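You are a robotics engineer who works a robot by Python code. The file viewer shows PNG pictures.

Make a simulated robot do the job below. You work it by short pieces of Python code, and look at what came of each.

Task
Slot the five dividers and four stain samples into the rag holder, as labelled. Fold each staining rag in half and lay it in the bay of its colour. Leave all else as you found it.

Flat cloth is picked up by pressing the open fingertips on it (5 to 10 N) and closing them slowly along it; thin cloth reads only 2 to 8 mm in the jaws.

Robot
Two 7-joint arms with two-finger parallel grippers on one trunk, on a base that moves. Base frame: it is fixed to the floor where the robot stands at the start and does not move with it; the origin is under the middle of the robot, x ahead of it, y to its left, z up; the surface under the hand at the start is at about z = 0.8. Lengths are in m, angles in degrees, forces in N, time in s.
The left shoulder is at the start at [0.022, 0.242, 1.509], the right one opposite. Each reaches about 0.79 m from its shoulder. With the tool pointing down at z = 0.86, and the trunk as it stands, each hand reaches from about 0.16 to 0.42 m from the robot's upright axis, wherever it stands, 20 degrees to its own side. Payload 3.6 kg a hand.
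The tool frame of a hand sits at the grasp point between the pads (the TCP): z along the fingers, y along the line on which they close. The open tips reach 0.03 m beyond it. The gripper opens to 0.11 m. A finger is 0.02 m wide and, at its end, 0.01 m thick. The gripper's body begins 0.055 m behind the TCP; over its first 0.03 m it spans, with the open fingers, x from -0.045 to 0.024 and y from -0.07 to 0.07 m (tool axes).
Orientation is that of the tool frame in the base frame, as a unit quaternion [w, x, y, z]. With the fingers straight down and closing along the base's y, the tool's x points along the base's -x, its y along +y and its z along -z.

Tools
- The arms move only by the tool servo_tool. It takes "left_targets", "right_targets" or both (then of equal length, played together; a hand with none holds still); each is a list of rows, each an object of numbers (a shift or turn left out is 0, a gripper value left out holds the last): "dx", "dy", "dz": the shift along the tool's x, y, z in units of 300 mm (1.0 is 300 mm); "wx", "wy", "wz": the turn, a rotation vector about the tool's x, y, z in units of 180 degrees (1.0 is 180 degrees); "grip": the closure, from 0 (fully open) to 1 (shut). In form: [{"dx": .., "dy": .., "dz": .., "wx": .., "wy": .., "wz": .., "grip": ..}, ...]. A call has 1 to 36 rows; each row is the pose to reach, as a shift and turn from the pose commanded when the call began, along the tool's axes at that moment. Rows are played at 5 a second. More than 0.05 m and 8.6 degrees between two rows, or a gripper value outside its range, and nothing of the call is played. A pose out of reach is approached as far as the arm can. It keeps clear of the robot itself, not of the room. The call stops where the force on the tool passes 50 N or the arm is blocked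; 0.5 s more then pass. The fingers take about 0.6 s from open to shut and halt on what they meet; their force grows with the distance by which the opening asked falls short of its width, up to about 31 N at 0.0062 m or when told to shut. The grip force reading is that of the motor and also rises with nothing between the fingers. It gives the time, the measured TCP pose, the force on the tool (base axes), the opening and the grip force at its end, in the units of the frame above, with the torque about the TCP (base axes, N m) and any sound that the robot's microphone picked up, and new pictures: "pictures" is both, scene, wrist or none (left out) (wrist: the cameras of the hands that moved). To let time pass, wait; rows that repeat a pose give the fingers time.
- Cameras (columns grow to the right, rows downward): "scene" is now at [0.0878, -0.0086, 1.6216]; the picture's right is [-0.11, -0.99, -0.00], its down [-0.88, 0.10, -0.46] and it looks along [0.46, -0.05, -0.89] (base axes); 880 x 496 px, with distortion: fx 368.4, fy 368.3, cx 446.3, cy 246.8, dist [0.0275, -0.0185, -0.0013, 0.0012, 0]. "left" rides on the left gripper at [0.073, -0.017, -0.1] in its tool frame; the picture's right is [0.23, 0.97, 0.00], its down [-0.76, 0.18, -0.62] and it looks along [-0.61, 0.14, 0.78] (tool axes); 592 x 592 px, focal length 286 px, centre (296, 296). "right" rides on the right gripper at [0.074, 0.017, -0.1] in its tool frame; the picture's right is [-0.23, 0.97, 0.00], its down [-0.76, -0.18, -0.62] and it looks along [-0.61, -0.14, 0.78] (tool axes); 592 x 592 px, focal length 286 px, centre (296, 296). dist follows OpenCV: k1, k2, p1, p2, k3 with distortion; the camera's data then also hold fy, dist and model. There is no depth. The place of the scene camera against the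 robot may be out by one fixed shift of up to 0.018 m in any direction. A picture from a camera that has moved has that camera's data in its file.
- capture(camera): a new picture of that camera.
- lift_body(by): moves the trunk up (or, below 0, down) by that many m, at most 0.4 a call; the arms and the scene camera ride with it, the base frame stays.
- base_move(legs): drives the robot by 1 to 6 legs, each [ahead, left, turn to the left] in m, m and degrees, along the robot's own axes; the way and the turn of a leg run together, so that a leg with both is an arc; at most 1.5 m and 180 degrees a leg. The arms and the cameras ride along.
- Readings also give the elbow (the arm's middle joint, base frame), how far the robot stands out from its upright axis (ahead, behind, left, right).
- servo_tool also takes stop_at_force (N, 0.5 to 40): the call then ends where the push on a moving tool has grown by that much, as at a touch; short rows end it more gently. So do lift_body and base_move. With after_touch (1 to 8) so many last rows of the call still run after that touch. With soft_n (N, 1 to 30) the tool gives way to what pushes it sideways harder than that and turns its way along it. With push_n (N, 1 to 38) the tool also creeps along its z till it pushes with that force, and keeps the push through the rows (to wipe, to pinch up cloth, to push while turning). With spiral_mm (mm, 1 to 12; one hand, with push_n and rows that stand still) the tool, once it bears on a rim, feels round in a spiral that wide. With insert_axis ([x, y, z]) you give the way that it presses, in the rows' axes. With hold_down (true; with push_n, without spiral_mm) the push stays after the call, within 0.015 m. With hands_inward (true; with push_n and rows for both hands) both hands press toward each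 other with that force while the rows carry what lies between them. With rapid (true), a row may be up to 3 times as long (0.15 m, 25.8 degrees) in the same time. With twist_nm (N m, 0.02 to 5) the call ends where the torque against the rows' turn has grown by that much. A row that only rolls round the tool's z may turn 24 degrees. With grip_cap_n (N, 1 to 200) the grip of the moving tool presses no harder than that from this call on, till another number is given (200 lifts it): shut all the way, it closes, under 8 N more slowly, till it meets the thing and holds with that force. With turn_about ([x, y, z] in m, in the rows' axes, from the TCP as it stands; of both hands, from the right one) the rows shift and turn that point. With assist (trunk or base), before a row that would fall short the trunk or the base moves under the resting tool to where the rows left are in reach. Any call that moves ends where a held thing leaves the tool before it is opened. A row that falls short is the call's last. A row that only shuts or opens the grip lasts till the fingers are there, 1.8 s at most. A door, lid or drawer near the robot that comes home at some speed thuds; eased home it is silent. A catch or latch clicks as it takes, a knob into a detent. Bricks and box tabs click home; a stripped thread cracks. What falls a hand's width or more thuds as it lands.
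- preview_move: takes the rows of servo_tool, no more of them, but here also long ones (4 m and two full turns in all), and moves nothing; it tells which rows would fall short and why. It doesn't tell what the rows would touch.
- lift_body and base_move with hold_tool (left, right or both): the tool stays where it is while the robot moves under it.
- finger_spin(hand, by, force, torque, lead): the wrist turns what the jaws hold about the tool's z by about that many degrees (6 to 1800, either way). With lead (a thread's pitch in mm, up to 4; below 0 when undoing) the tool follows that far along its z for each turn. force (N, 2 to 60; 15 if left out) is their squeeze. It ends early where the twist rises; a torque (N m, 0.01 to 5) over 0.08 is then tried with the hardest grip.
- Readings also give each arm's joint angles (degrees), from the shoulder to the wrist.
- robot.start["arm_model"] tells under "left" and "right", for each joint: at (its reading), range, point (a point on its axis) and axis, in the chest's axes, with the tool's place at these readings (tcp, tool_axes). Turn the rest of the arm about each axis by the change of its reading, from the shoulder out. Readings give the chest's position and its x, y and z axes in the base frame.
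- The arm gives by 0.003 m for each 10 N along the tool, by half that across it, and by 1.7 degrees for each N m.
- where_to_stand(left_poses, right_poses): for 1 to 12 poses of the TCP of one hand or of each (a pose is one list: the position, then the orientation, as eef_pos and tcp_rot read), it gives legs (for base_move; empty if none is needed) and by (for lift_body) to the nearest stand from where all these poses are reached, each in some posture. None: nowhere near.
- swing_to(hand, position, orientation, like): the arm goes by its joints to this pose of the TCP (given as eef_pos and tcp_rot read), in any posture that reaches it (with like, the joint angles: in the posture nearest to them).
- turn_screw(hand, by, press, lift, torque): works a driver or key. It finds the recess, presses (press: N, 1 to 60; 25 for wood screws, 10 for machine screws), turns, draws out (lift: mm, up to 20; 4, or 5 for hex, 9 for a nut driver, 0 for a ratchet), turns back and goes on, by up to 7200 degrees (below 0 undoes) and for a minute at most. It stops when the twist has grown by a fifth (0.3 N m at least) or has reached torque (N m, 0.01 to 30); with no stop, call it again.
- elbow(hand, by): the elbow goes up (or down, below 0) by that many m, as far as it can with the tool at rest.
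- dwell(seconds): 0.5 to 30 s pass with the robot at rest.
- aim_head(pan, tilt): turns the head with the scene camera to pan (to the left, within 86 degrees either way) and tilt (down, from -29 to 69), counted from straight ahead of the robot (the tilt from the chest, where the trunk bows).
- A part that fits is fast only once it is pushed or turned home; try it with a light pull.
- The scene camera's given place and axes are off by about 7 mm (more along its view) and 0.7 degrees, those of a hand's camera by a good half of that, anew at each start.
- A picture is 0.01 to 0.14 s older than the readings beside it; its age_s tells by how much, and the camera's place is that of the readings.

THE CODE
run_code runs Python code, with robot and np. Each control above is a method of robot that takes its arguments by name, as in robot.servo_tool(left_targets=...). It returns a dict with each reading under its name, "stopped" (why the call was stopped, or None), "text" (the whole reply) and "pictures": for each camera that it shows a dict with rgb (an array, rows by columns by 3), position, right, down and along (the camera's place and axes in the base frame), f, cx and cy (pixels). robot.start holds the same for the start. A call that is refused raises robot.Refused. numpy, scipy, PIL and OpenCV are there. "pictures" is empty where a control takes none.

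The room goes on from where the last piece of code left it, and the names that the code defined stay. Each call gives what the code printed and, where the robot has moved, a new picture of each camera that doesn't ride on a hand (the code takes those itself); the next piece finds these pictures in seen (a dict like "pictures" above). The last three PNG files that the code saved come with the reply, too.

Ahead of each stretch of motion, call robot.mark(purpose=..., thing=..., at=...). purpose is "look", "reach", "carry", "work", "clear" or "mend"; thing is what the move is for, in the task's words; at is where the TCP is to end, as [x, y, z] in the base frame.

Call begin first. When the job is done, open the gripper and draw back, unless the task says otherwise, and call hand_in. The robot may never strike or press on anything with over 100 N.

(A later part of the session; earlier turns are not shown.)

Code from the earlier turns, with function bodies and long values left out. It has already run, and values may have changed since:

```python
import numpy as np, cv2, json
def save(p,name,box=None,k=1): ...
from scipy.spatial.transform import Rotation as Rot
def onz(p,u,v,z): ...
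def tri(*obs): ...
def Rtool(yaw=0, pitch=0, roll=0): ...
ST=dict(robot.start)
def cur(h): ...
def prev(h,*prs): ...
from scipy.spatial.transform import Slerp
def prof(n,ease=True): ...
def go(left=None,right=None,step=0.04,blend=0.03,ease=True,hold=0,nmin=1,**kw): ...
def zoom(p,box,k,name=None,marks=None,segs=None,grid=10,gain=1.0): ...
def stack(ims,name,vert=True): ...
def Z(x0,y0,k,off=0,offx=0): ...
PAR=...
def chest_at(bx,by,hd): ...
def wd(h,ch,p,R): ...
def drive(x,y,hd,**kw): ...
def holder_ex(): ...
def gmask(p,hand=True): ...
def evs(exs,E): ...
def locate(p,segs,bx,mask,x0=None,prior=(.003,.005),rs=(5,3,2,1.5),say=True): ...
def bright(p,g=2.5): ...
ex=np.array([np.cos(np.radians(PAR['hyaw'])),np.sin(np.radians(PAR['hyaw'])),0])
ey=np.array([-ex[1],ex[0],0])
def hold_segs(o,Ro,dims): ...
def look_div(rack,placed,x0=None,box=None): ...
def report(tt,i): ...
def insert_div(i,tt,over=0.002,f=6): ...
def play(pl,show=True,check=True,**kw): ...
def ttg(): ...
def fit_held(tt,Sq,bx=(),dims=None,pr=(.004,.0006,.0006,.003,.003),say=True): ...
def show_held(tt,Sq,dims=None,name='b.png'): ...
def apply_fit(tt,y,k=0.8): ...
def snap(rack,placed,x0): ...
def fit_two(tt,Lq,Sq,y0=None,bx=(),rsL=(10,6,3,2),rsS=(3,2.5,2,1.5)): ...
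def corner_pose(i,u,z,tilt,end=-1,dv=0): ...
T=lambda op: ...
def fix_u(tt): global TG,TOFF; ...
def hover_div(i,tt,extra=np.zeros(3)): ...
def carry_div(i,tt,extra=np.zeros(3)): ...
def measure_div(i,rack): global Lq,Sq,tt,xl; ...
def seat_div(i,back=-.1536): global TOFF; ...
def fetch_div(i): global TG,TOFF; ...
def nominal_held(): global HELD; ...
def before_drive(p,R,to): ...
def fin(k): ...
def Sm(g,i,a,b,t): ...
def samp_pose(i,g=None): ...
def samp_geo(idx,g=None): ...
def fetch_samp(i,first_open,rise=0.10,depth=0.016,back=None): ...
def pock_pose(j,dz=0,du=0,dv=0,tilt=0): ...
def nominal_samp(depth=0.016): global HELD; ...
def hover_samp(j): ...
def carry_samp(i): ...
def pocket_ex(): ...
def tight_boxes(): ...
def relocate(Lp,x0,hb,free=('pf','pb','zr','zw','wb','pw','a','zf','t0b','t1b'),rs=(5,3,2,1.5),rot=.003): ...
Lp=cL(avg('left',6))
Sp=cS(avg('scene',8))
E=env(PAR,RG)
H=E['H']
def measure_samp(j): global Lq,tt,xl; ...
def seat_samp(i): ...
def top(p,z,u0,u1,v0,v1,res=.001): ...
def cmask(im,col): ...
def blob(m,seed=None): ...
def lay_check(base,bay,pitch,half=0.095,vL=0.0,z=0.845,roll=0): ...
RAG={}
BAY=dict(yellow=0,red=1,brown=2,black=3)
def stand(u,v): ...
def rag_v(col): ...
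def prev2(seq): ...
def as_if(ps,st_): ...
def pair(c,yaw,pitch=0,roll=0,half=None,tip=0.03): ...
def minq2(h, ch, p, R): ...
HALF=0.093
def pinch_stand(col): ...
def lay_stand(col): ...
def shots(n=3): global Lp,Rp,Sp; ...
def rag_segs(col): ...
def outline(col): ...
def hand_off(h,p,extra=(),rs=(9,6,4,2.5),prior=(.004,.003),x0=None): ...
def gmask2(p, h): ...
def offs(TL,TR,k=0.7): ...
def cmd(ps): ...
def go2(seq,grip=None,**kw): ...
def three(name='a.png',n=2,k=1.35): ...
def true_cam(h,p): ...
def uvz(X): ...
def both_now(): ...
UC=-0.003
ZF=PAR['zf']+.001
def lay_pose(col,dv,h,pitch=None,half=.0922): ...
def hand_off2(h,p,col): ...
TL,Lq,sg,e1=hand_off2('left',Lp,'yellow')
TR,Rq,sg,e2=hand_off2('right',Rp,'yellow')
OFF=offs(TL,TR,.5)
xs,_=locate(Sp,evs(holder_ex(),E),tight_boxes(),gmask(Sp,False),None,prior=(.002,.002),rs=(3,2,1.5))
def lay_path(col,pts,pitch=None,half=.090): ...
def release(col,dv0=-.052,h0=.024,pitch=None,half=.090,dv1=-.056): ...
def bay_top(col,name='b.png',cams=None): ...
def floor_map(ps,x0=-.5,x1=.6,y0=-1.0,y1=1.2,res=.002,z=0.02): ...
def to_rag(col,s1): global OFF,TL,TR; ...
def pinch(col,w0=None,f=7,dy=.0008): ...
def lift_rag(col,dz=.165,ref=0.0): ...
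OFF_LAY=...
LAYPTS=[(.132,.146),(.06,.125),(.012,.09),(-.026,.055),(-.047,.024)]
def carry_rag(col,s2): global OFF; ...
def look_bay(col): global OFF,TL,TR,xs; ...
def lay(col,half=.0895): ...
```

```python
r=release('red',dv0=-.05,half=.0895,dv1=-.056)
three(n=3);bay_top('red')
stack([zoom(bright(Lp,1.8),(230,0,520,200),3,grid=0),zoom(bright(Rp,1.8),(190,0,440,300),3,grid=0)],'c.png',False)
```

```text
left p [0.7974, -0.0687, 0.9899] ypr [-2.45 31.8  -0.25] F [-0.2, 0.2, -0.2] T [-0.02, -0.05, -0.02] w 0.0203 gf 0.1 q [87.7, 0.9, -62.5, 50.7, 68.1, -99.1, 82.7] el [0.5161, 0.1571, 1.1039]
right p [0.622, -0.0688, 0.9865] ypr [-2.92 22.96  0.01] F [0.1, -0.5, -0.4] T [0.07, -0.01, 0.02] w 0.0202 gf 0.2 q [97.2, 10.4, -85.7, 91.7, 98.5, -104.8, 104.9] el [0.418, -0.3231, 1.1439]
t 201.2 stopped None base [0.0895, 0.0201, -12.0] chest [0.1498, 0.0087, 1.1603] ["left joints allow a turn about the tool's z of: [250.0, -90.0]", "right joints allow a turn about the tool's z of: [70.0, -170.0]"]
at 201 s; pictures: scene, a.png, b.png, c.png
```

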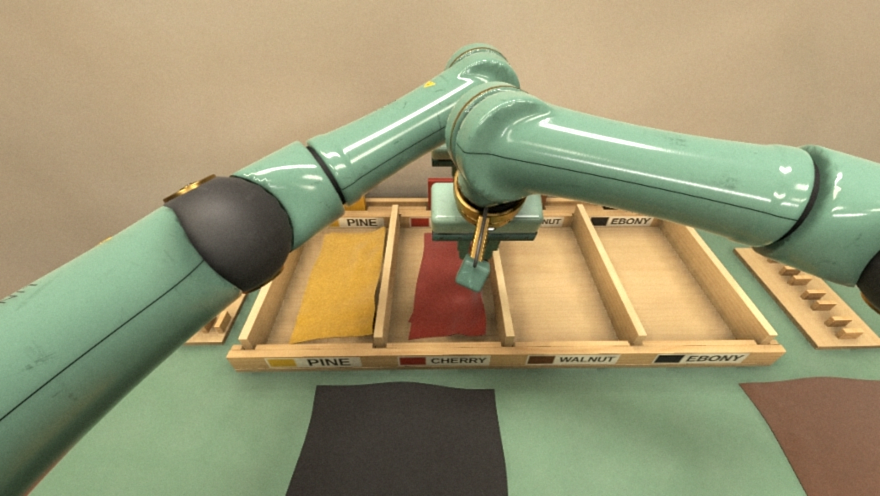

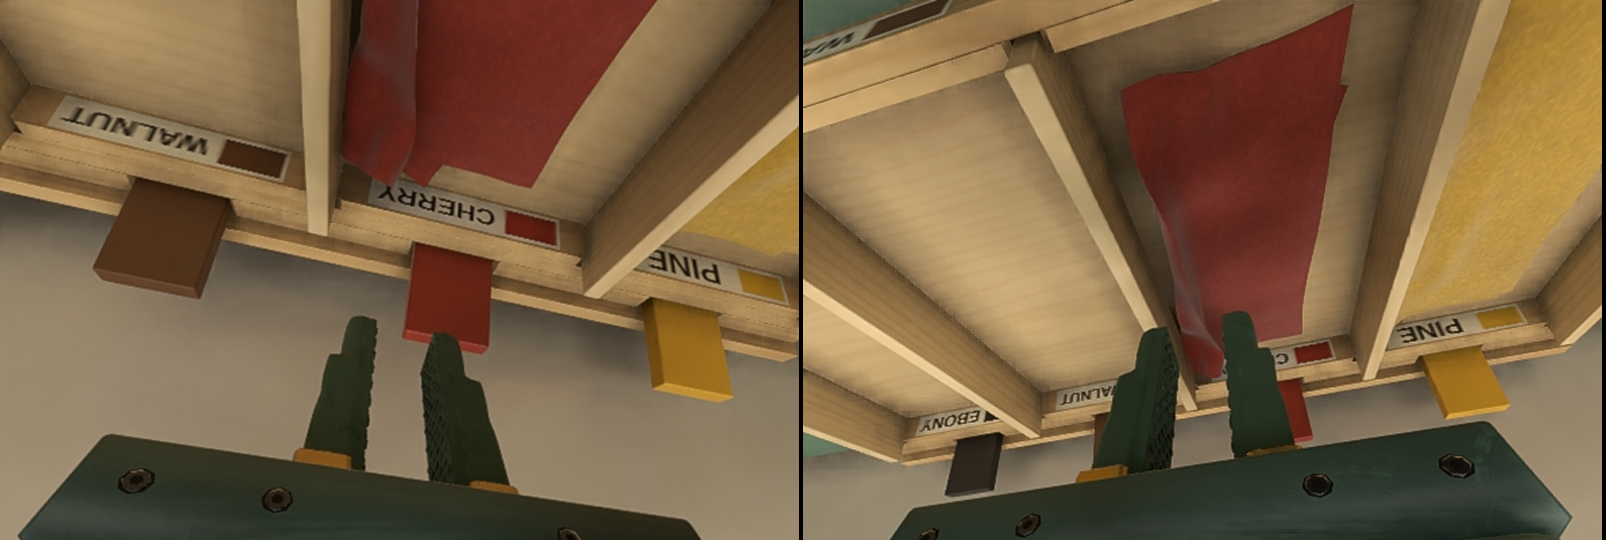

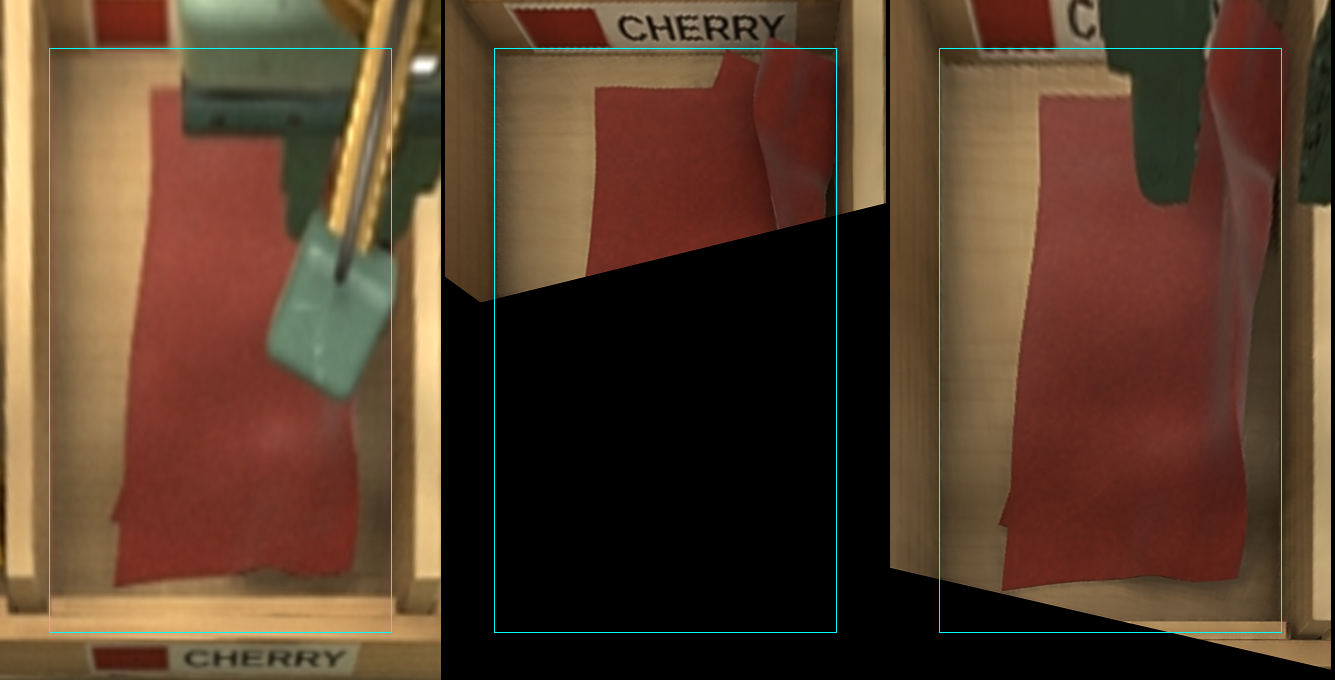

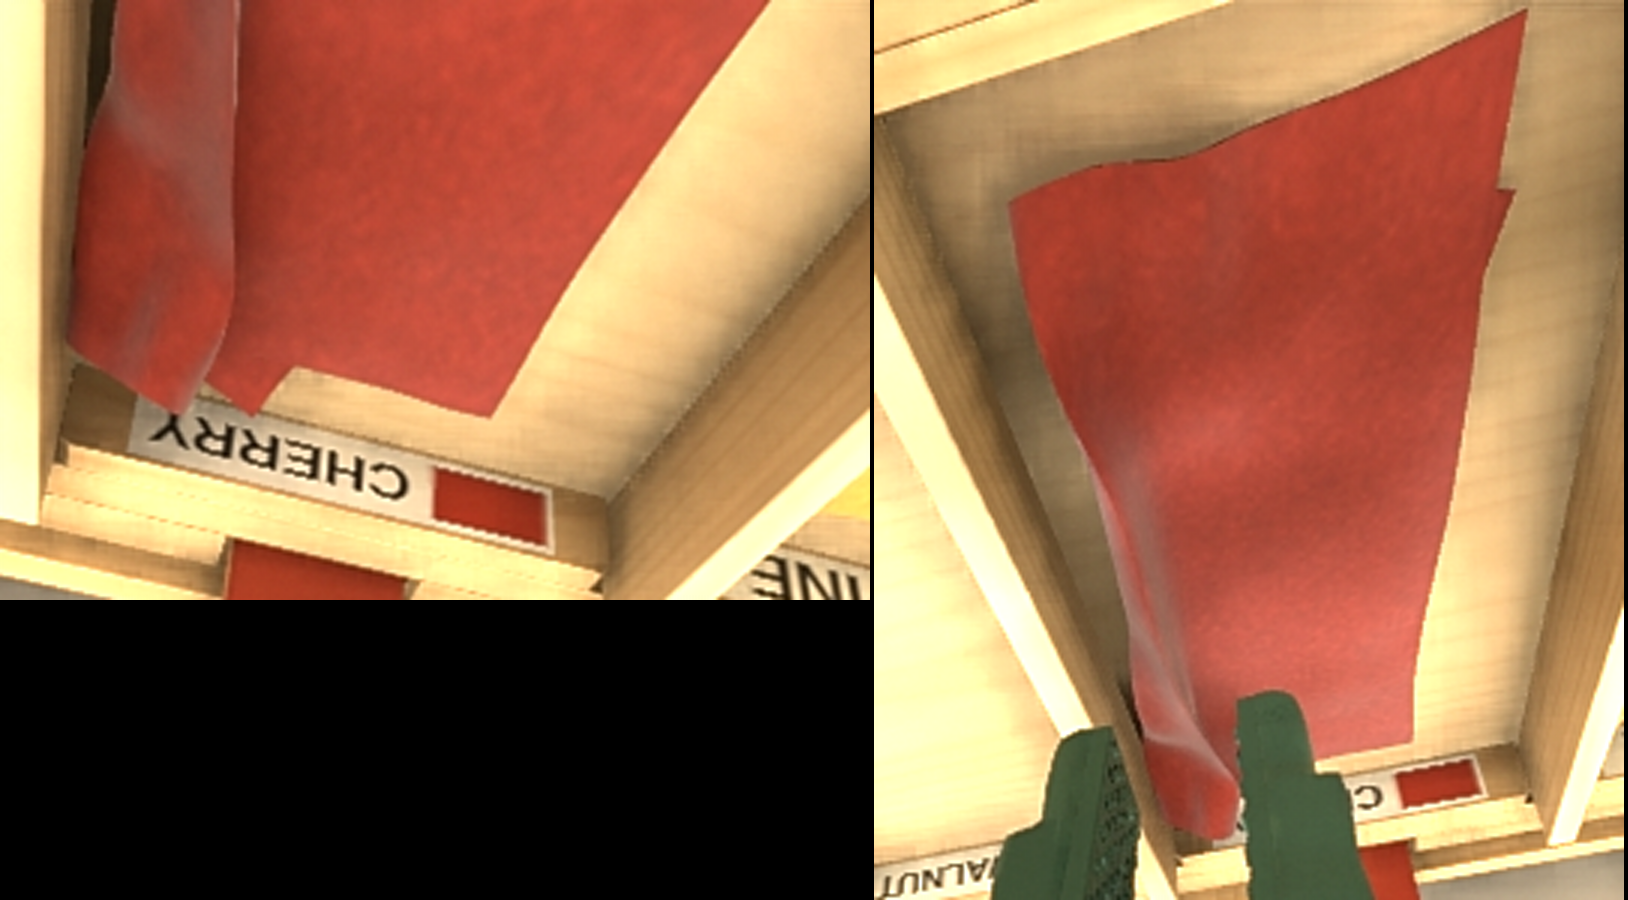

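```python
shots(8);TL,Lq,sg,e1=hand_off2('left',Lp,'red');TR,Rq,sg,e2=hand_off2('right',Rp,'red')
vb=0.5*PAR['P'];rel=lambda X:uvz(X)-[0,vb*1000,0]
zl=Z(230,0,3);zr=Z(190,0,3,0,874)
for n,a,b in (('upper far corner',(492,416),(1413,741)),('lip far',(180,414),(1222,838)),('roll wall end',(68,343),(1168,822)),('roll kink',(228,268),(1235,778))):
    X,e=tri((Lq,*zl(*a)),(Rq,*zr(*b)));print(n,rel(X),e)
for n,a in (('lower corner',(256,416)),('edge crossing',(296,367)),('lower edge at roll',(206,385)),('upper far corner',(492,416)),('upper mid',(400,392)),('rail foot',(400,447))):
    print(n,[rel(onz(Lq,*zl(*a),PAR['zt']+z_)) for z_ in(.010,.014)])
zoom(bright(Lq,2.0),(245,80,410,170),9,'a.png',segs=[(H(.1461,vb-.085,.009),H(.1461,vb+.085,.009))])
for hd,dv in((-22,0),(-25,.02),(-25,-.02)):
    s_=H(-.64,vb+dv,0);ch=chest_at(s_[0],s_[1],hd);R=Rtool(-2.7,35);print(hd,dv,[round(wd('left',ch,H(.137,vb+x,.015)-.03*R[:,2],R),3) for x in(-.037,.05)])
```

```text
n 187 mad 0.14 shift(base) [-1.5 -1.8 -3.3] rot(base) [ 0.08 -0.07 -0.54]
left tool off [-1.3 -2.9 -3.1]
n 286 mad 0.23 shift(base) [-2.4  3.7  1.5] rot(base) [ 0.12 -0.23  0.15]
right tool off [-2.1  4.1  1.9]
upper far corner [129.5     35.9935   8.6   ] [0.0001, 0.0001]
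lip far [116.3    -55.7065  51.2   ] [0.0026, 0.0026]
roll wall end [121.     -83.4065  33.1   ] [0.0006, 0.0006]
roll kink [ 89.1    -47.6065  38.4   ] [0.0012, 0.0012]
lower corner [array([147.6   , -30.3065,  10.    ]), array([144.2   , -30.8065,  14.    ])]
edge crossing [array([129.1   , -23.4065,  10.    ]), array([126.    , -23.9065,  14.    ])]
lower edge at roll [array([141.6   , -46.8065,  10.    ]), array([138.4   , -47.0065,  14.    ])]
upper far corner [array([128.3   ,  35.2935,  10.    ]), array([125.3   ,  33.6935,  14.    ])]
upper mid [array([128.4   ,   7.1935,  10.    ]), array([125.4   ,   6.0935,  14.    ])]
rail foot [array([145.7   ,  14.4935,  10.    ]), array([142.4   ,  13.2935,  14.    ])]
-22 0 [0.573, 0.542]
-25 0.02 [0.569, 0.536]
-25 -0.02 [0.553, 0.525]
at 201 s; pictures: a.png
```

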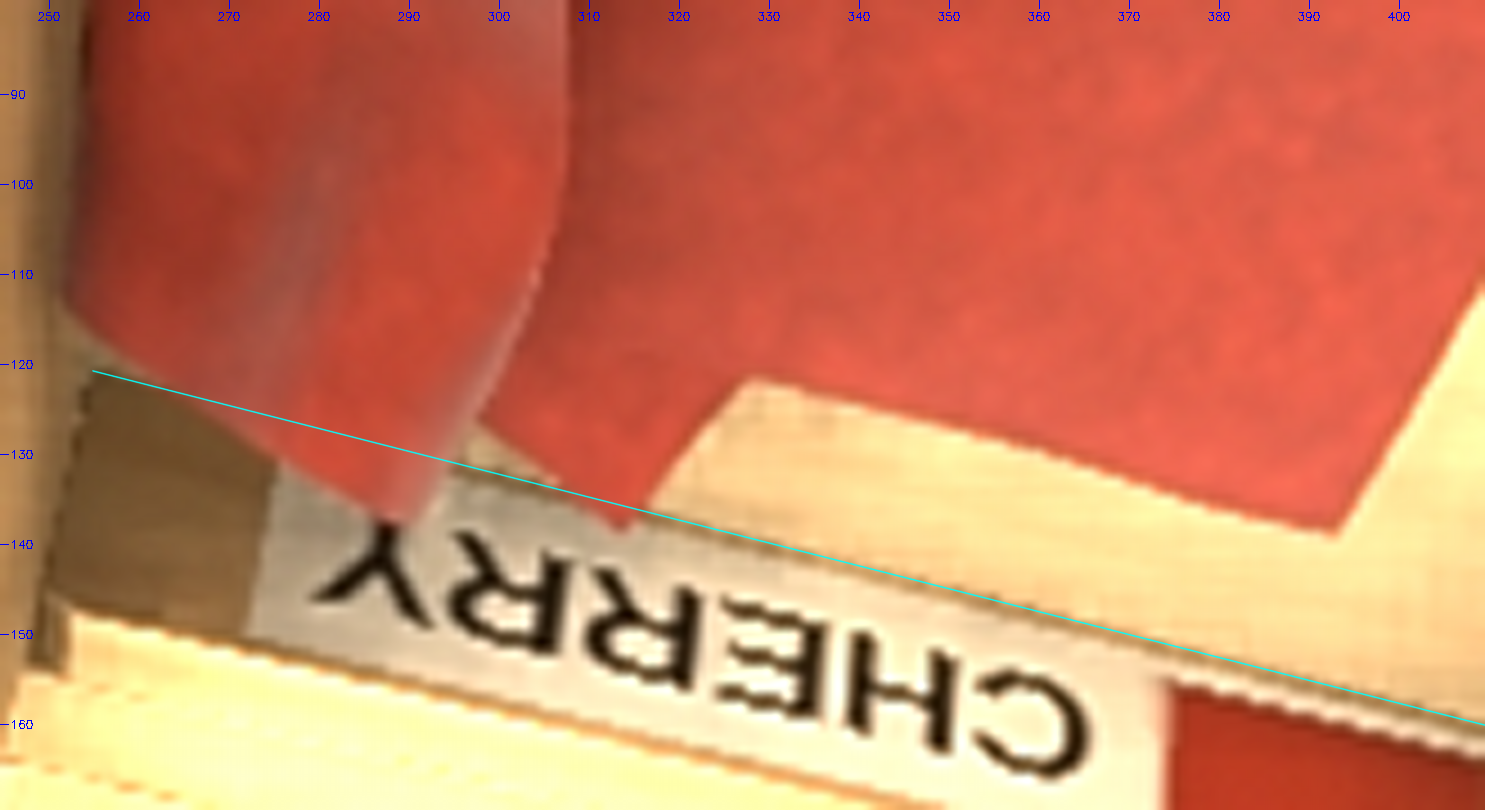

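```python
import inspect
print(LAYPTS,RAG,HALF,UC,ZF)
three(n=4);bay_top('red');save(Sp,'c.png',k=1.5)
```

```text
[(0.132, 0.146), (0.06, 0.125), (0.012, 0.09), (-0.026, 0.055), (-0.047, 0.024)] {'red': {'c': array([0.4188, 0.3475]), 'yaw': -5.876285786363255}, 'black': {'c': array([0.4047, 0.0462]), 'yaw': -4.923662873280321}, 'yellow': {'c': array([ 0.3905, -0.2551]), 'yaw': -2.012324860729464}, 'brown': {'c': array([ 0.377 , -0.5565]), 'yaw': -2.9302579842200203}} 0.093 -0.003 0.009420089454274451
at 201 s; pictures: a.png, b.png, c.png
```

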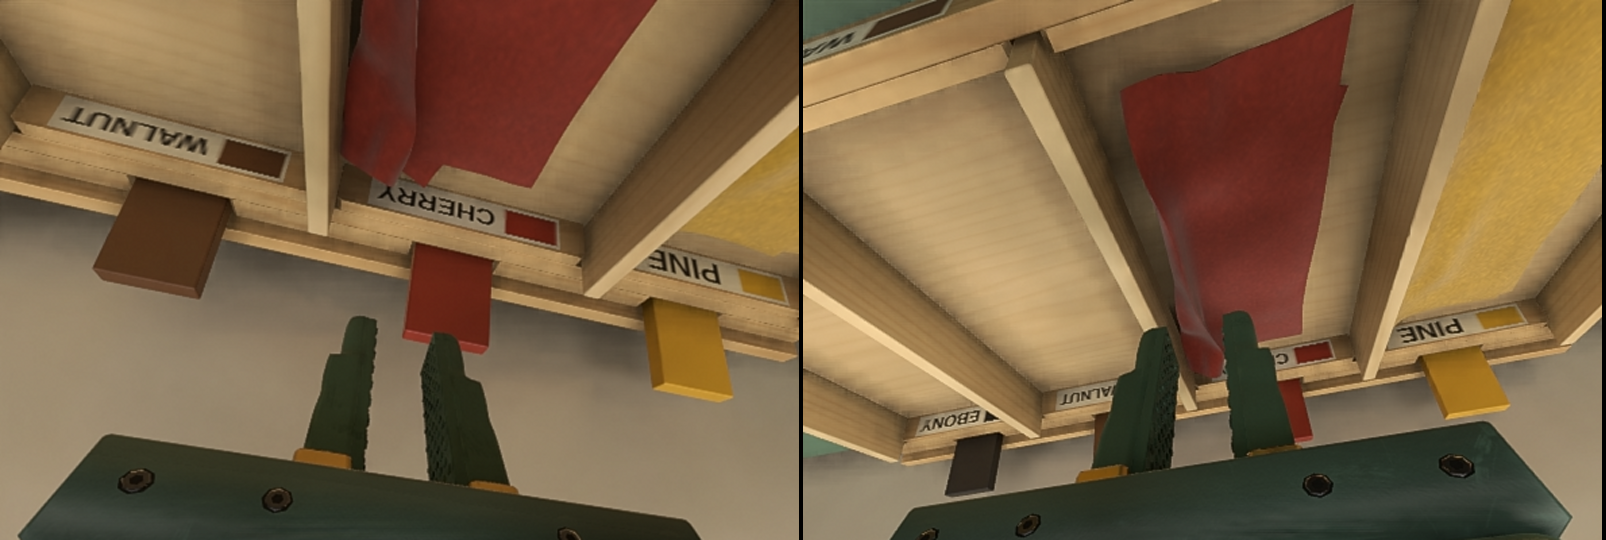

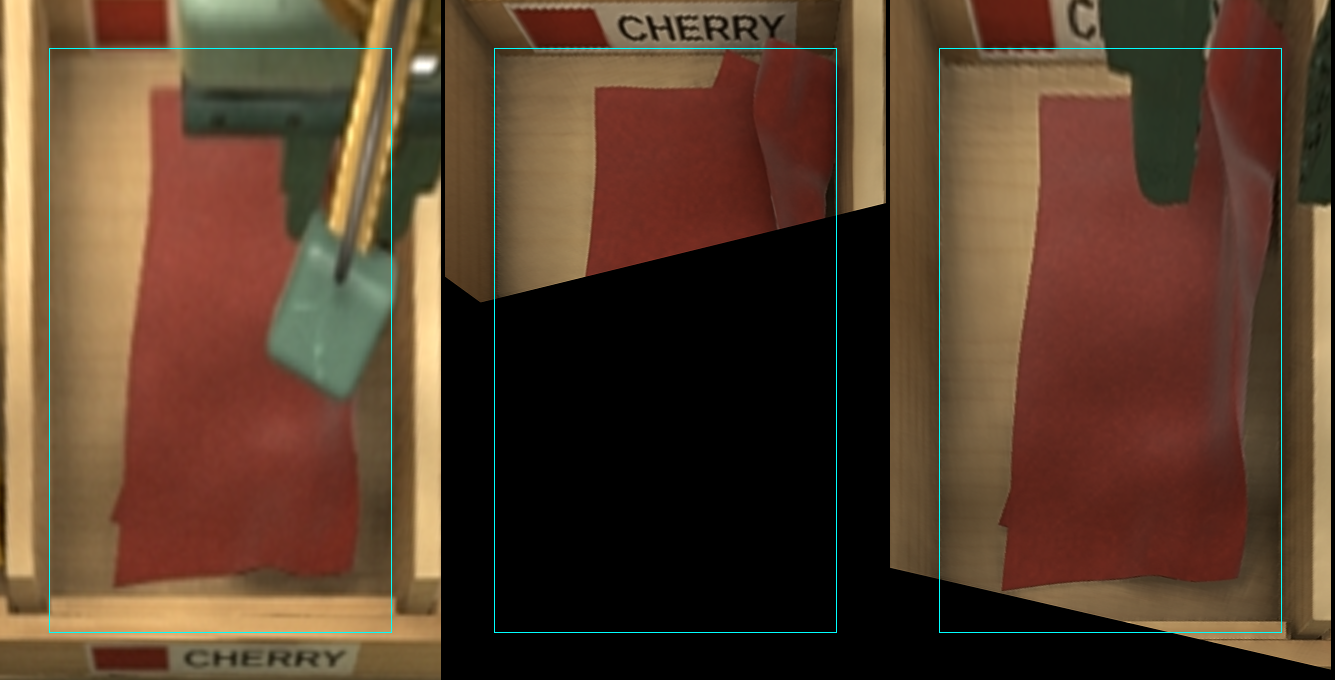

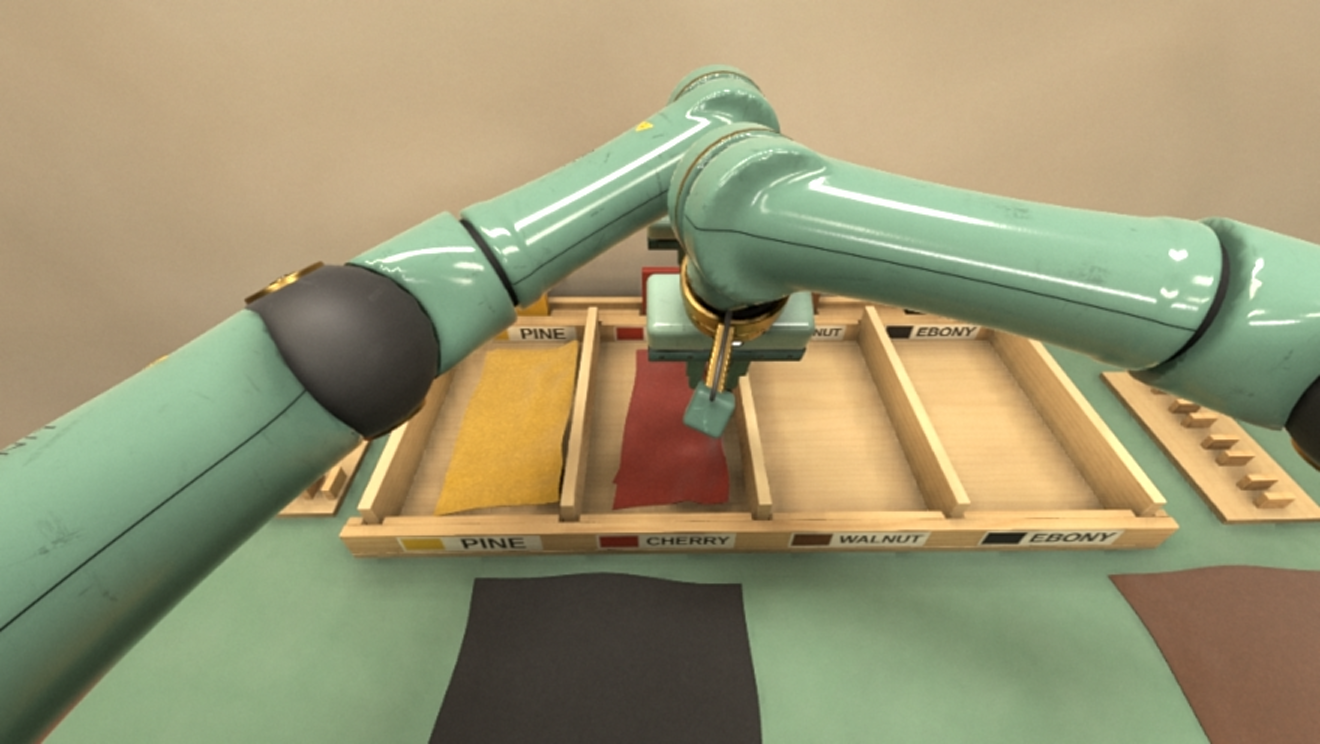

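```python
LEFTRAGS=['black','brown']
vb=.5*PAR['P']
def drag_pose(u,dv,h=0,pitch=34,yaw=None):
    R=Rtool(PAR['hyaw'] if yaw is None else yaw,pitch);c=H(u,vb+dv,ZF+h)
    return c-.01*R[:,0]-.03*R[:,2],R
b=ST['robot x, y, heading'];print(b,uvz([b[0],b[1],0]))
for st in [tuple(b),(*H(-.64,vb-.02,0)[:2],-25),(b[0],b[1],-22),(b[0],b[1],-25),(b[0],b[1],-20)]:
    ch=chest_at(*st)
    print(np.round(st,3),[[round(wd('left',ch,*drag_pose(.13,dv,0,p)),3) for dv in(-.035,.055)] for p in(30,34)])
print(prev('left',drag_pose(.13,-.035,.03),drag_pose(.13,-.035,0),drag_pose(.125,.055,0))['text'])
zoom(true_cam('left',Lp),(230,60,450,200),6,'a.png',segs=[(H(u,vb-.08,ZF+.002),H(u,vb+.08,ZF+.002)) for u in(.12,.13,.14)]+[(H(.1,vb+d,ZF+.002),H(.146,vb+d,ZF+.002)) for d in(-.045,-.035,-.025)],grid=20)
```

```text
[0.0895, 0.0201, -12.0] [-633.8  110.4 -799.7]
[  0.09   0.02 -12.  ] [[0.631, 0.596], [0.621, 0.586]]
[  0.082  -0.018 -25.   ] [[0.565, 0.538], [0.555, 0.528]]
[  0.09   0.02 -22.  ] [[0.588, 0.554], [0.578, 0.544]]
[  0.09   0.02 -25.  ] [[0.575, 0.542], [0.566, 0.532]]
[  0.09   0.02 -20.  ] [[0.596, 0.562], [0.587, 0.552]]
left hand would fall short: row 1, 2 (row 1: the arm would meet the other arm; short by 0.043 m and 1.0 degrees; another posture of the arm reaches the last pose; with assist the robot looks for a place from which the rows are in reach)
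at 201 s; pictures: scene, a.png
```

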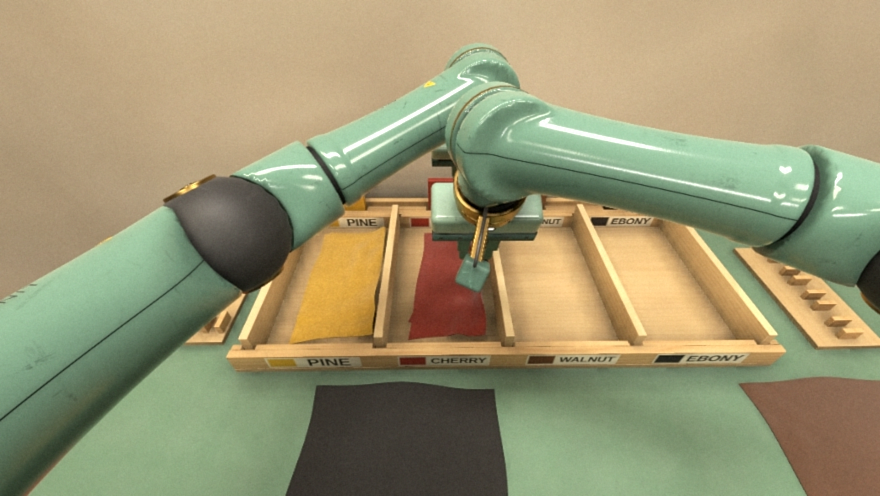

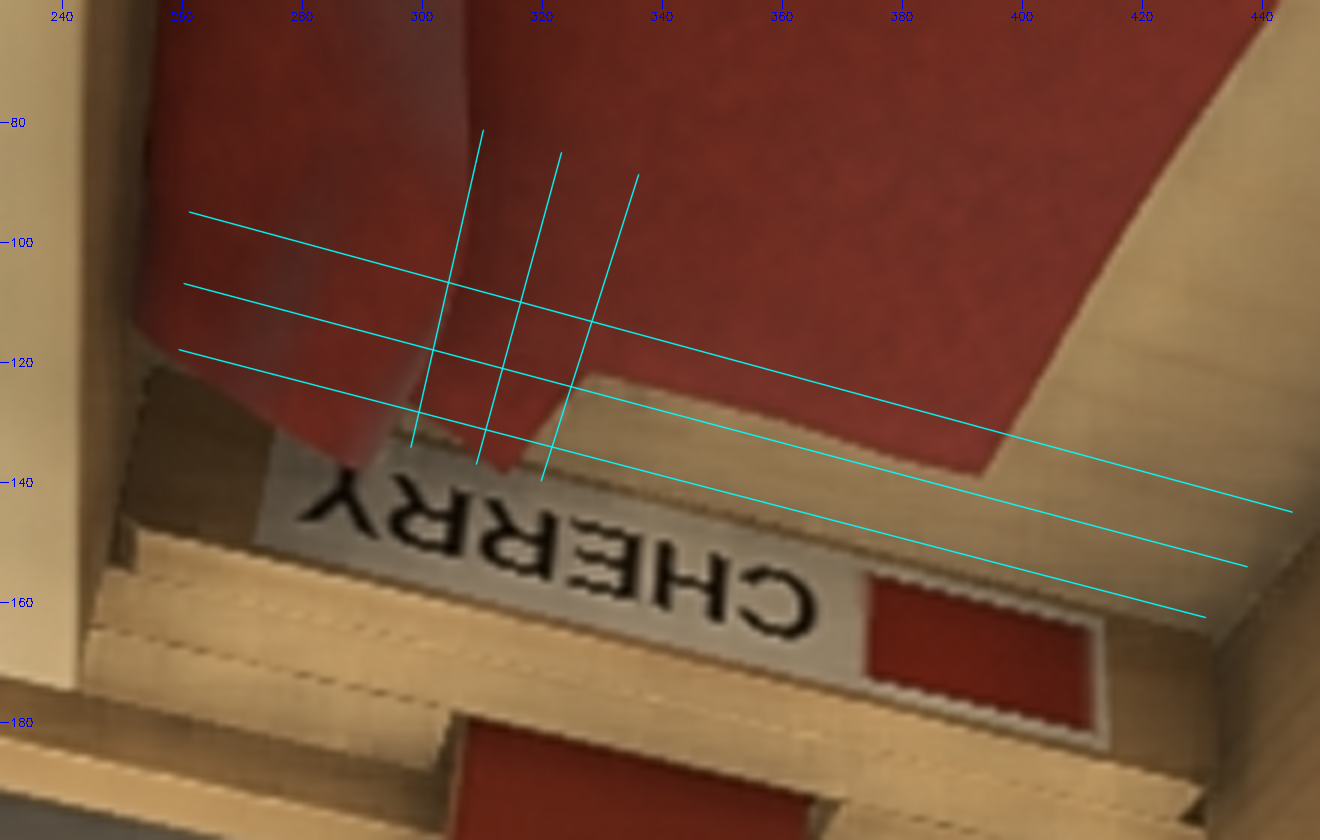

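```python
robot.mark(purpose='mend',thing='red rag, skewed lower corner',at=drag_pose(.13,-.035)[0].tolist())
s3=(*H(-.642,vb-.02,0)[:2],-25)
r=drive(*s3,hold_tool='left')
shots(3)
TL,Lq,sg,e1=hand_off2('left',Lp,'red');TR,Rq,sg2,e2=hand_off2('right',Rp,'red')
OFF_OLD=dict(OFF);OFF=offs(TL,TR,.5)
stack([zoom(Lq,(0,0,592,400),1.35,segs=list(sg),grid=50),zoom(Rq,(0,0,592,400),1.35,segs=list(sg),grid=50)],'a.png',False)
print(prev('left',drag_pose(.13,-.035,.03),drag_pose(.13,-.035,0),drag_pose(.125,.055,0))['text'])
```

```text
left p [0.797, -0.0691, 0.9898] ypr [-2.49 32.06 -0.36] F [0.1, 0.2, 0.0] T [-0.02, 0.0, -0.03] w 0.0203 gf 0.2 q [79.5, 30.2, -56.6, 79.5, 75.9, -111.7, 94.6] el [0.556, 0.1781, 1.074]
right p [0.5776, -0.2249, 0.9861] ypr [-15.84  22.95  -0.07] F [0.1, -0.7, 0.0] T [0.09, 0.01, 0.04] w 0.0202 gf 0.1 q [97.1, 10.4, -85.7, 91.7, 98.4, -104.8, 104.9] el [0.3209, -0.4269, 1.144]
t 203.7 stopped None base [0.0737, -0.016, -24.9] chest [0.135, -0.0427, 1.1602] []
n 104 mad 0.1 shift(base) [-1.6 -3.7 -2.9] rot(base) [ 0.39  0.05 -0.33]
left tool off [-1.6 -4.  -2.9]
n 151 mad 0.21 shift(base) [1.2 4.3 1.5] rot(base) [-0.14  0.06  0.17]
right tool off [1.3 4.4 1.5]
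every row is in reach
at 204 s; pictures: scene, a.png
```

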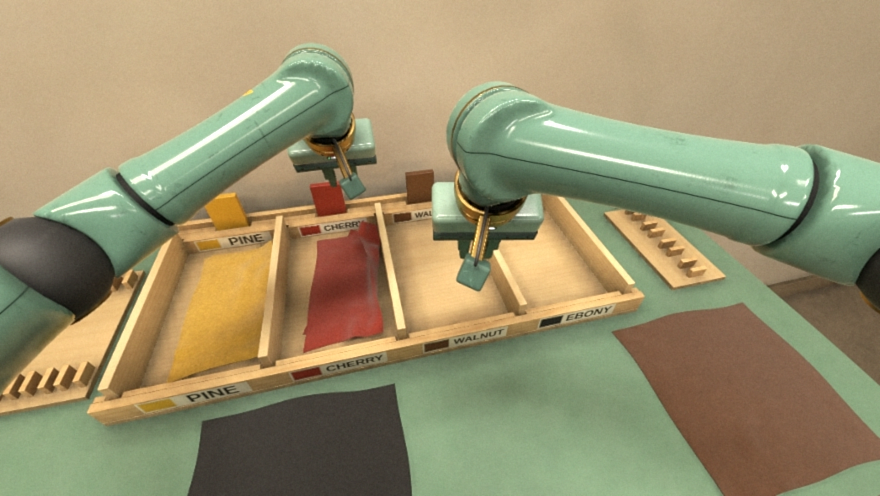

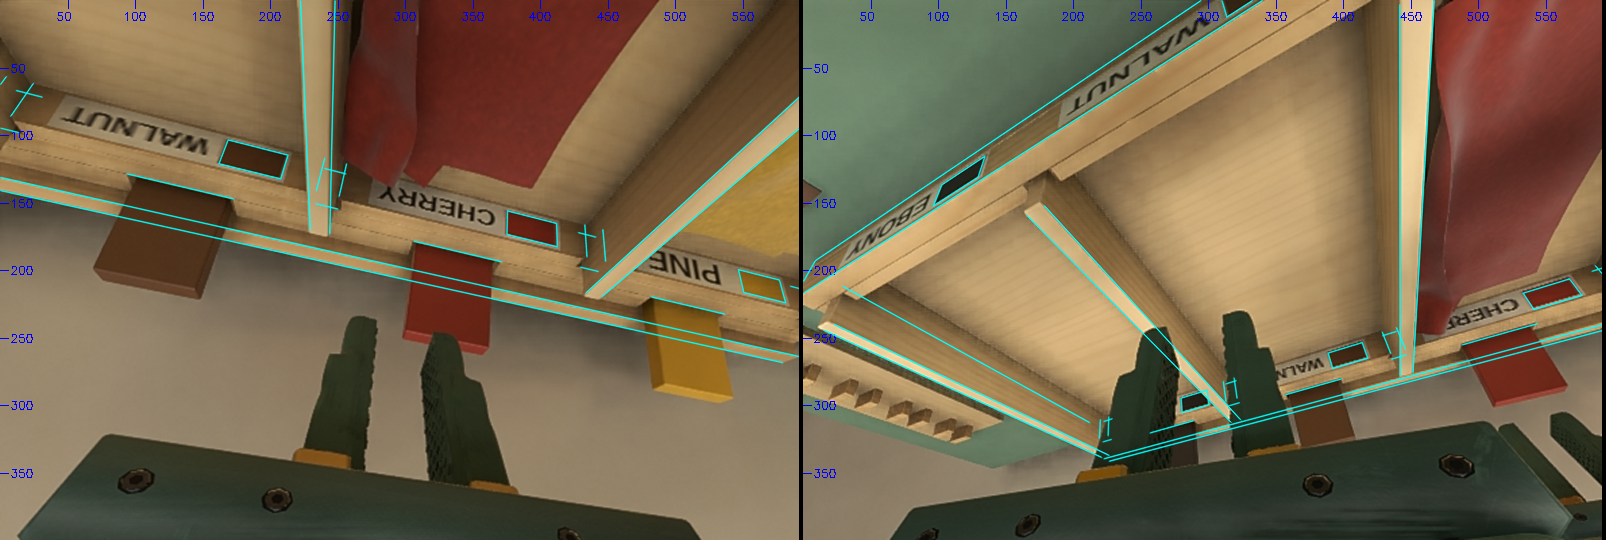

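```python
def cl(ps): return cmd({'left':ps})['left']
robot.mark(purpose='mend',thing='red rag, skewed lower corner',at=cl(drag_pose(.128,-.033))[0].tolist())
r=go(left=[(*cl(drag_pose(.122,-.030,.07)),1.0),(*cl(drag_pose(.127,-.032,.016)),1.0)],step=0.03)
shots(3)
TL,Lq,sg,e1=hand_off2('left',Lp,'red')
print(uvz(TL[0]+.03*TL[1][:,2]+.01*TL[1][:,0])-[0,vb*1000,0])
gl=[(H(u,vb-.08,ZF+.002),H(u,vb+.08,ZF+.002)) for u in(.12,.13,.14)]+[(H(.1,vb+d,ZF+.002),H(.146,vb+d,ZF+.002)) for d in(-.045,-.035,-.025)]
zoom(Lq,(0,0,592,400),2,'a.png',segs=list(sg),grid=50)
zoom(Lq,(180,130,420,300),5.5,'b.png',segs=gl,grid=20)
save(Sp,'c.png',(220,130,480,380),4)
```

```text
left p [0.8402, -0.0626, 0.8581] ypr [-2.35 34.08 -0.24] F [-0.1, 0.6, 0.0] T [-0.07, -0.02, -0.04] w 0.0 gf 24.2 q [71.0, 25.3, -60.0, 60.4, 55.7, -82.3, 79.2] el [0.5399, 0.157, 1.0279]
t 205.5 stopped None base [0.0737, -0.016, -24.9] chest [0.135, -0.0429, 1.1602] ["left joints allow a turn about the tool's z of: [260.0, -150.0]"]
n 188 mad 0.35 shift(base) [-2.  -3.4 -4.9] rot(base) [ 0.22 -0.18 -0.1 ]
left tool off [-1.8 -3.5 -4.4]
[126.9    -32.0065  23.6   ]
at 206 s; pictures: scene, a.png, b.png, c.png
```

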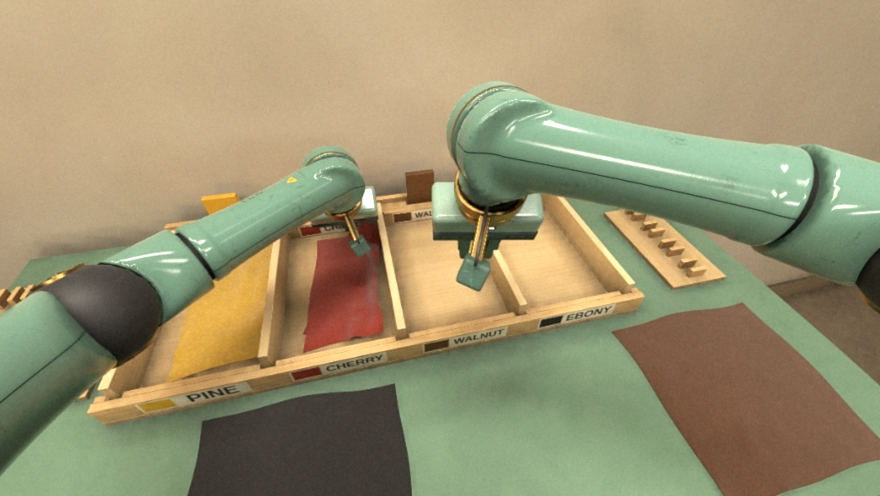

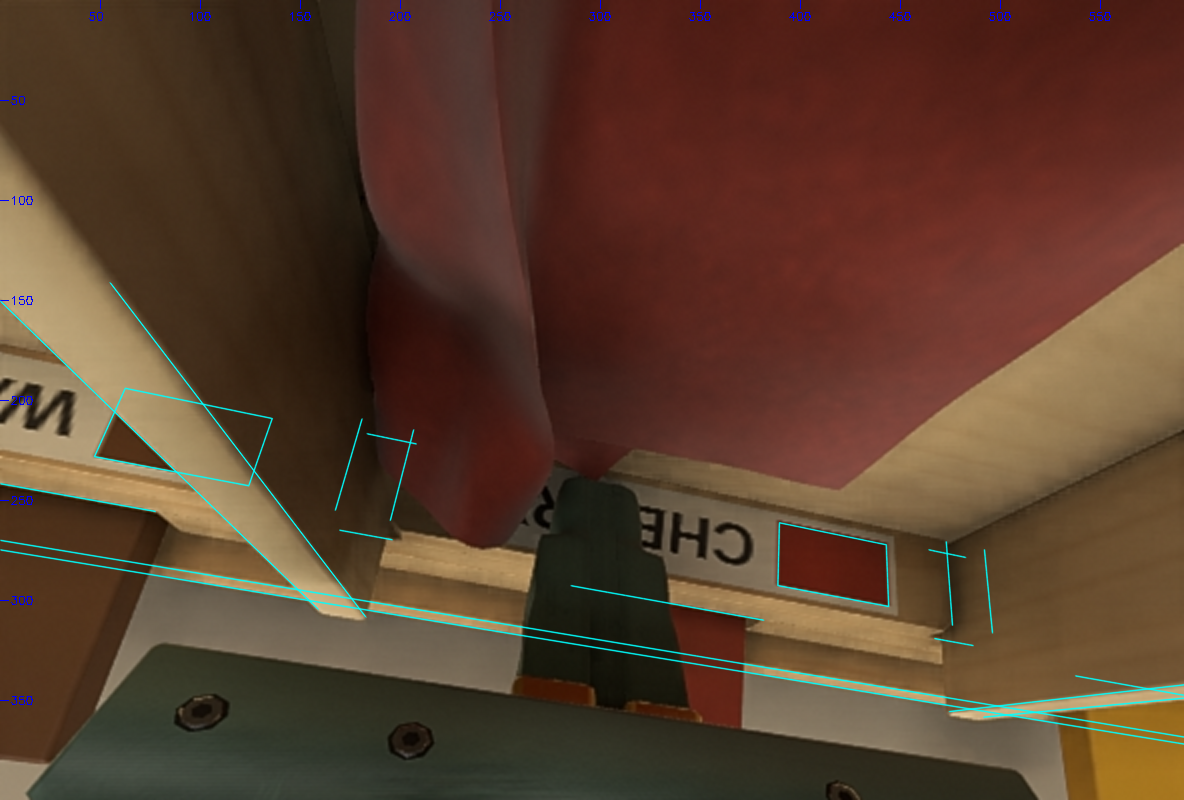

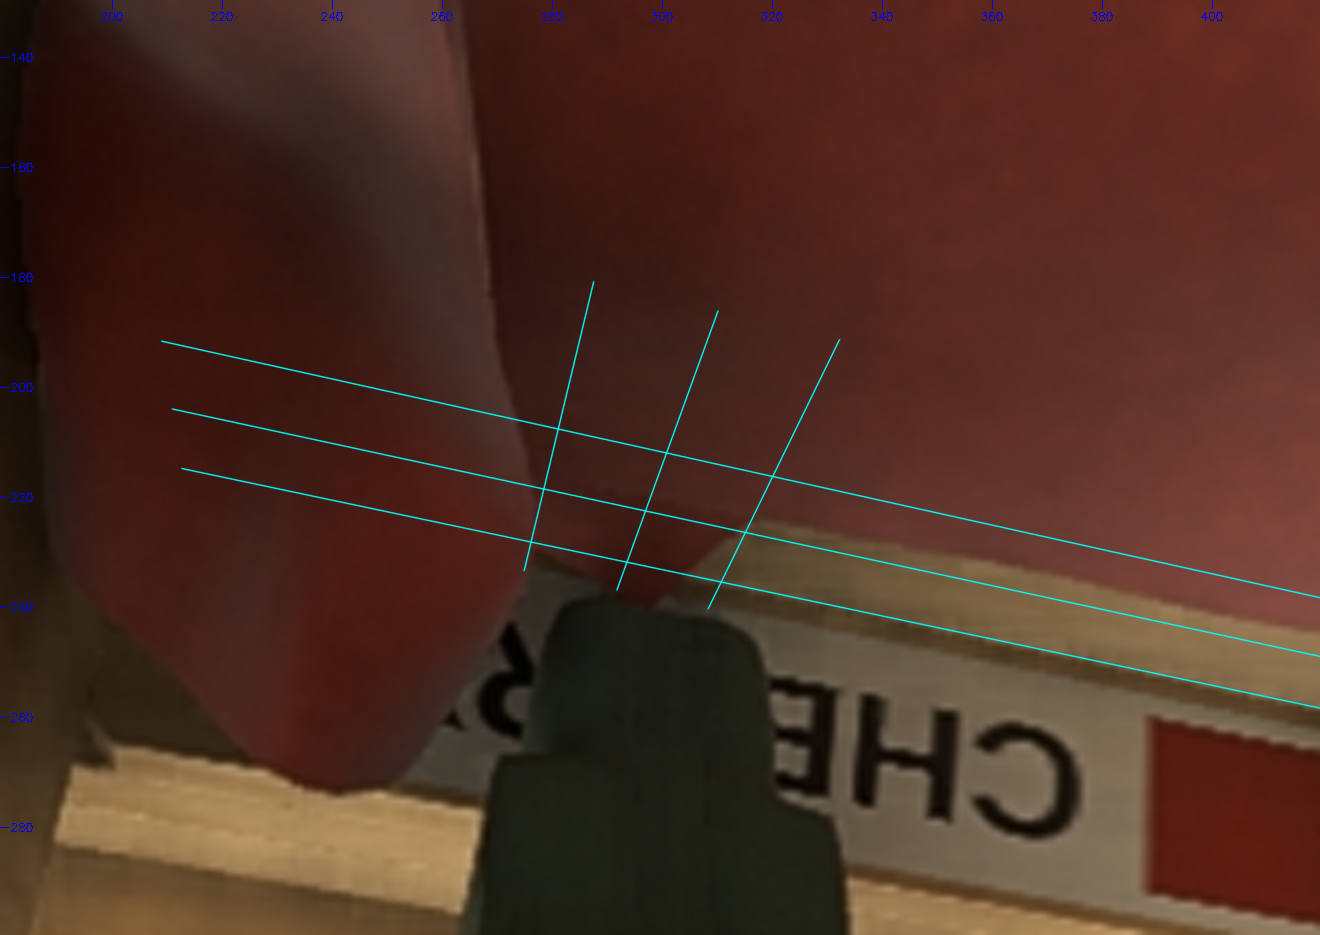

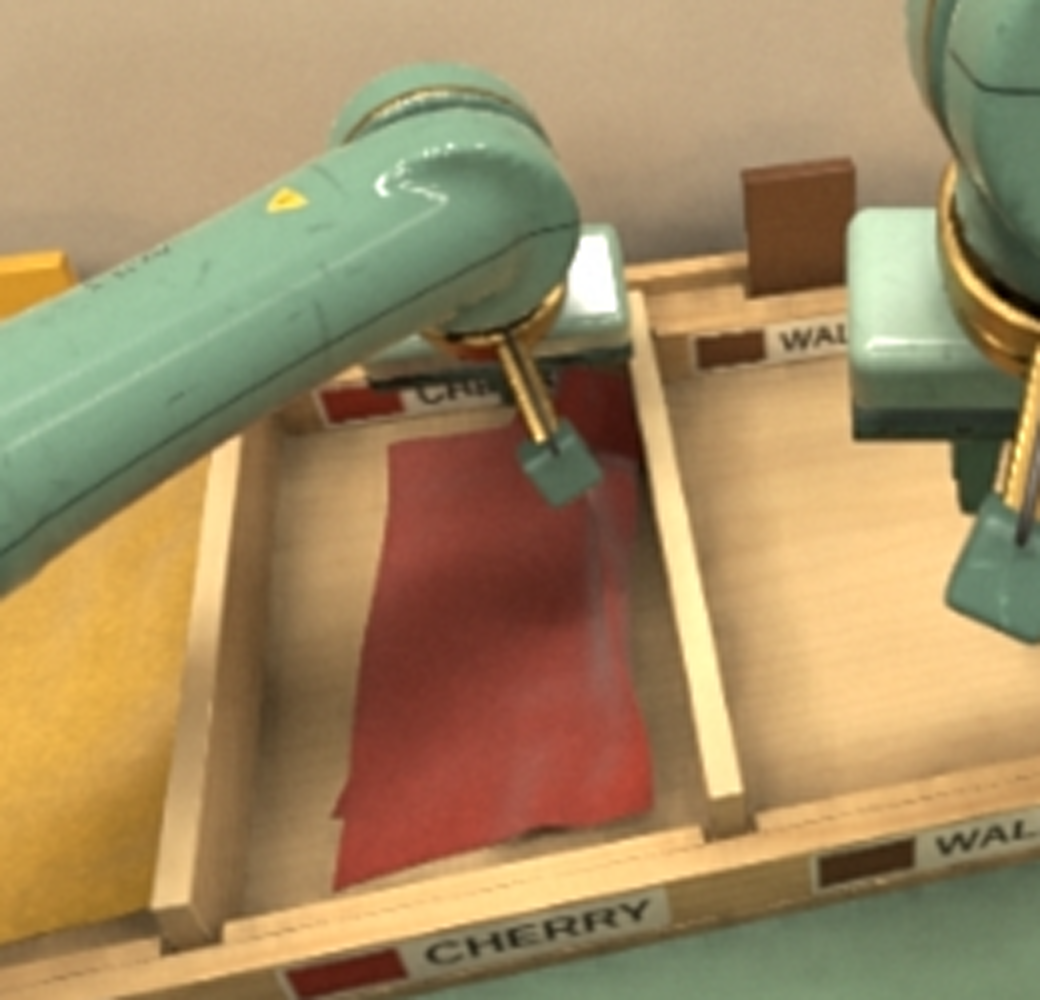

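```python
OFF['left']=(TL[0]-cur('left')[0],OFF['left'][1])
robot.mark(purpose='mend',thing='red rag, draw the lower corner under the upper',at=cl(drag_pose(.122,-.013))[0].tolist())
r=go(left=[(*cl(drag_pose(.1283,-.0335,.008)),1.0),(*cl(drag_pose(.1283,-.0335,-.002)),1.0)],step=0.004,blend=.002,ease=False,stop_at_force=3)
def contact():
    p,R=cur('left');R=OFF['left'][1]@R;return uvz(p+OFF['left'][0]+.03*R[:,2]+.01*R[:,0])-[0,vb*1000,ZF*1000]
print(contact())
def drag(pts,f=4,step=.004,**kw):
    p0,R0=cur('left');c=contact()/1000
    way=[(p0+ex*(u-c[0])+ey*(dv-c[1]),R0,1.0) for u,dv in pts]
    r=go(left=way,step=step,blend=.006,push_n=f,**kw);print(contact());return r
r=drag([(.122,-.013)])
def view():
    global Lq
    shots(2);Lq=true_cam('left',Lp)
    zoom(bright(Lq,1.3),(60,0,592,340),2.4,'a.png',grid=50)
    save(Sp,'c.png',(250,180,430,380),5)
view()
```

```text
left p [0.8408, -0.0635, 0.8455] ypr [-2.82 34.08 -0.21] F [0.0, 0.3, 0.6] T [-0.06, -0.02, -0.03] w 0.0 gf 24.1 q [70.3, 24.6, -60.2, 58.6, 54.4, -79.7, 77.9] el [0.538, 0.154, 1.0241]
t 207.2 stopped stopped in row 5 (left hand): the force on the tool changed by as much as was asked; the commanded pose now lies on the row's line, as far along as the tool got base [0.0738, -0.016, -24.9] chest [0.1347, -0.0429, 1.1602] ["left joints allow a turn about the tool's z of: [260.0, -150.0]", "stopped in row 5 (left hand): the force on the tool changed by as much as was asked; the commanded pose now lies on the row's line, as far along as the tool got"]
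[127.4    -33.0065   1.4799]
left p [0.8388, -0.0451, 0.8451] ypr [-2.78 34.34 -0.46] F [0.5, -1.2, 6.6] T [-0.09, -0.09, -0.04] w 0.0 gf 23.6 q [68.6, 28.1, -59.5, 62.7, 54.8, -79.9, 78.1] el [0.536, 0.174, 1.0201]
t 208.8 stopped None base [0.0738, -0.016, -24.9] chest [0.1342, -0.0428, 1.16] ["left joints allow a turn about the tool's z of: [260.0, -160.0]"]
[124.7    -14.8065   1.1799]
at 209 s; pictures: scene, a.png, c.png
```

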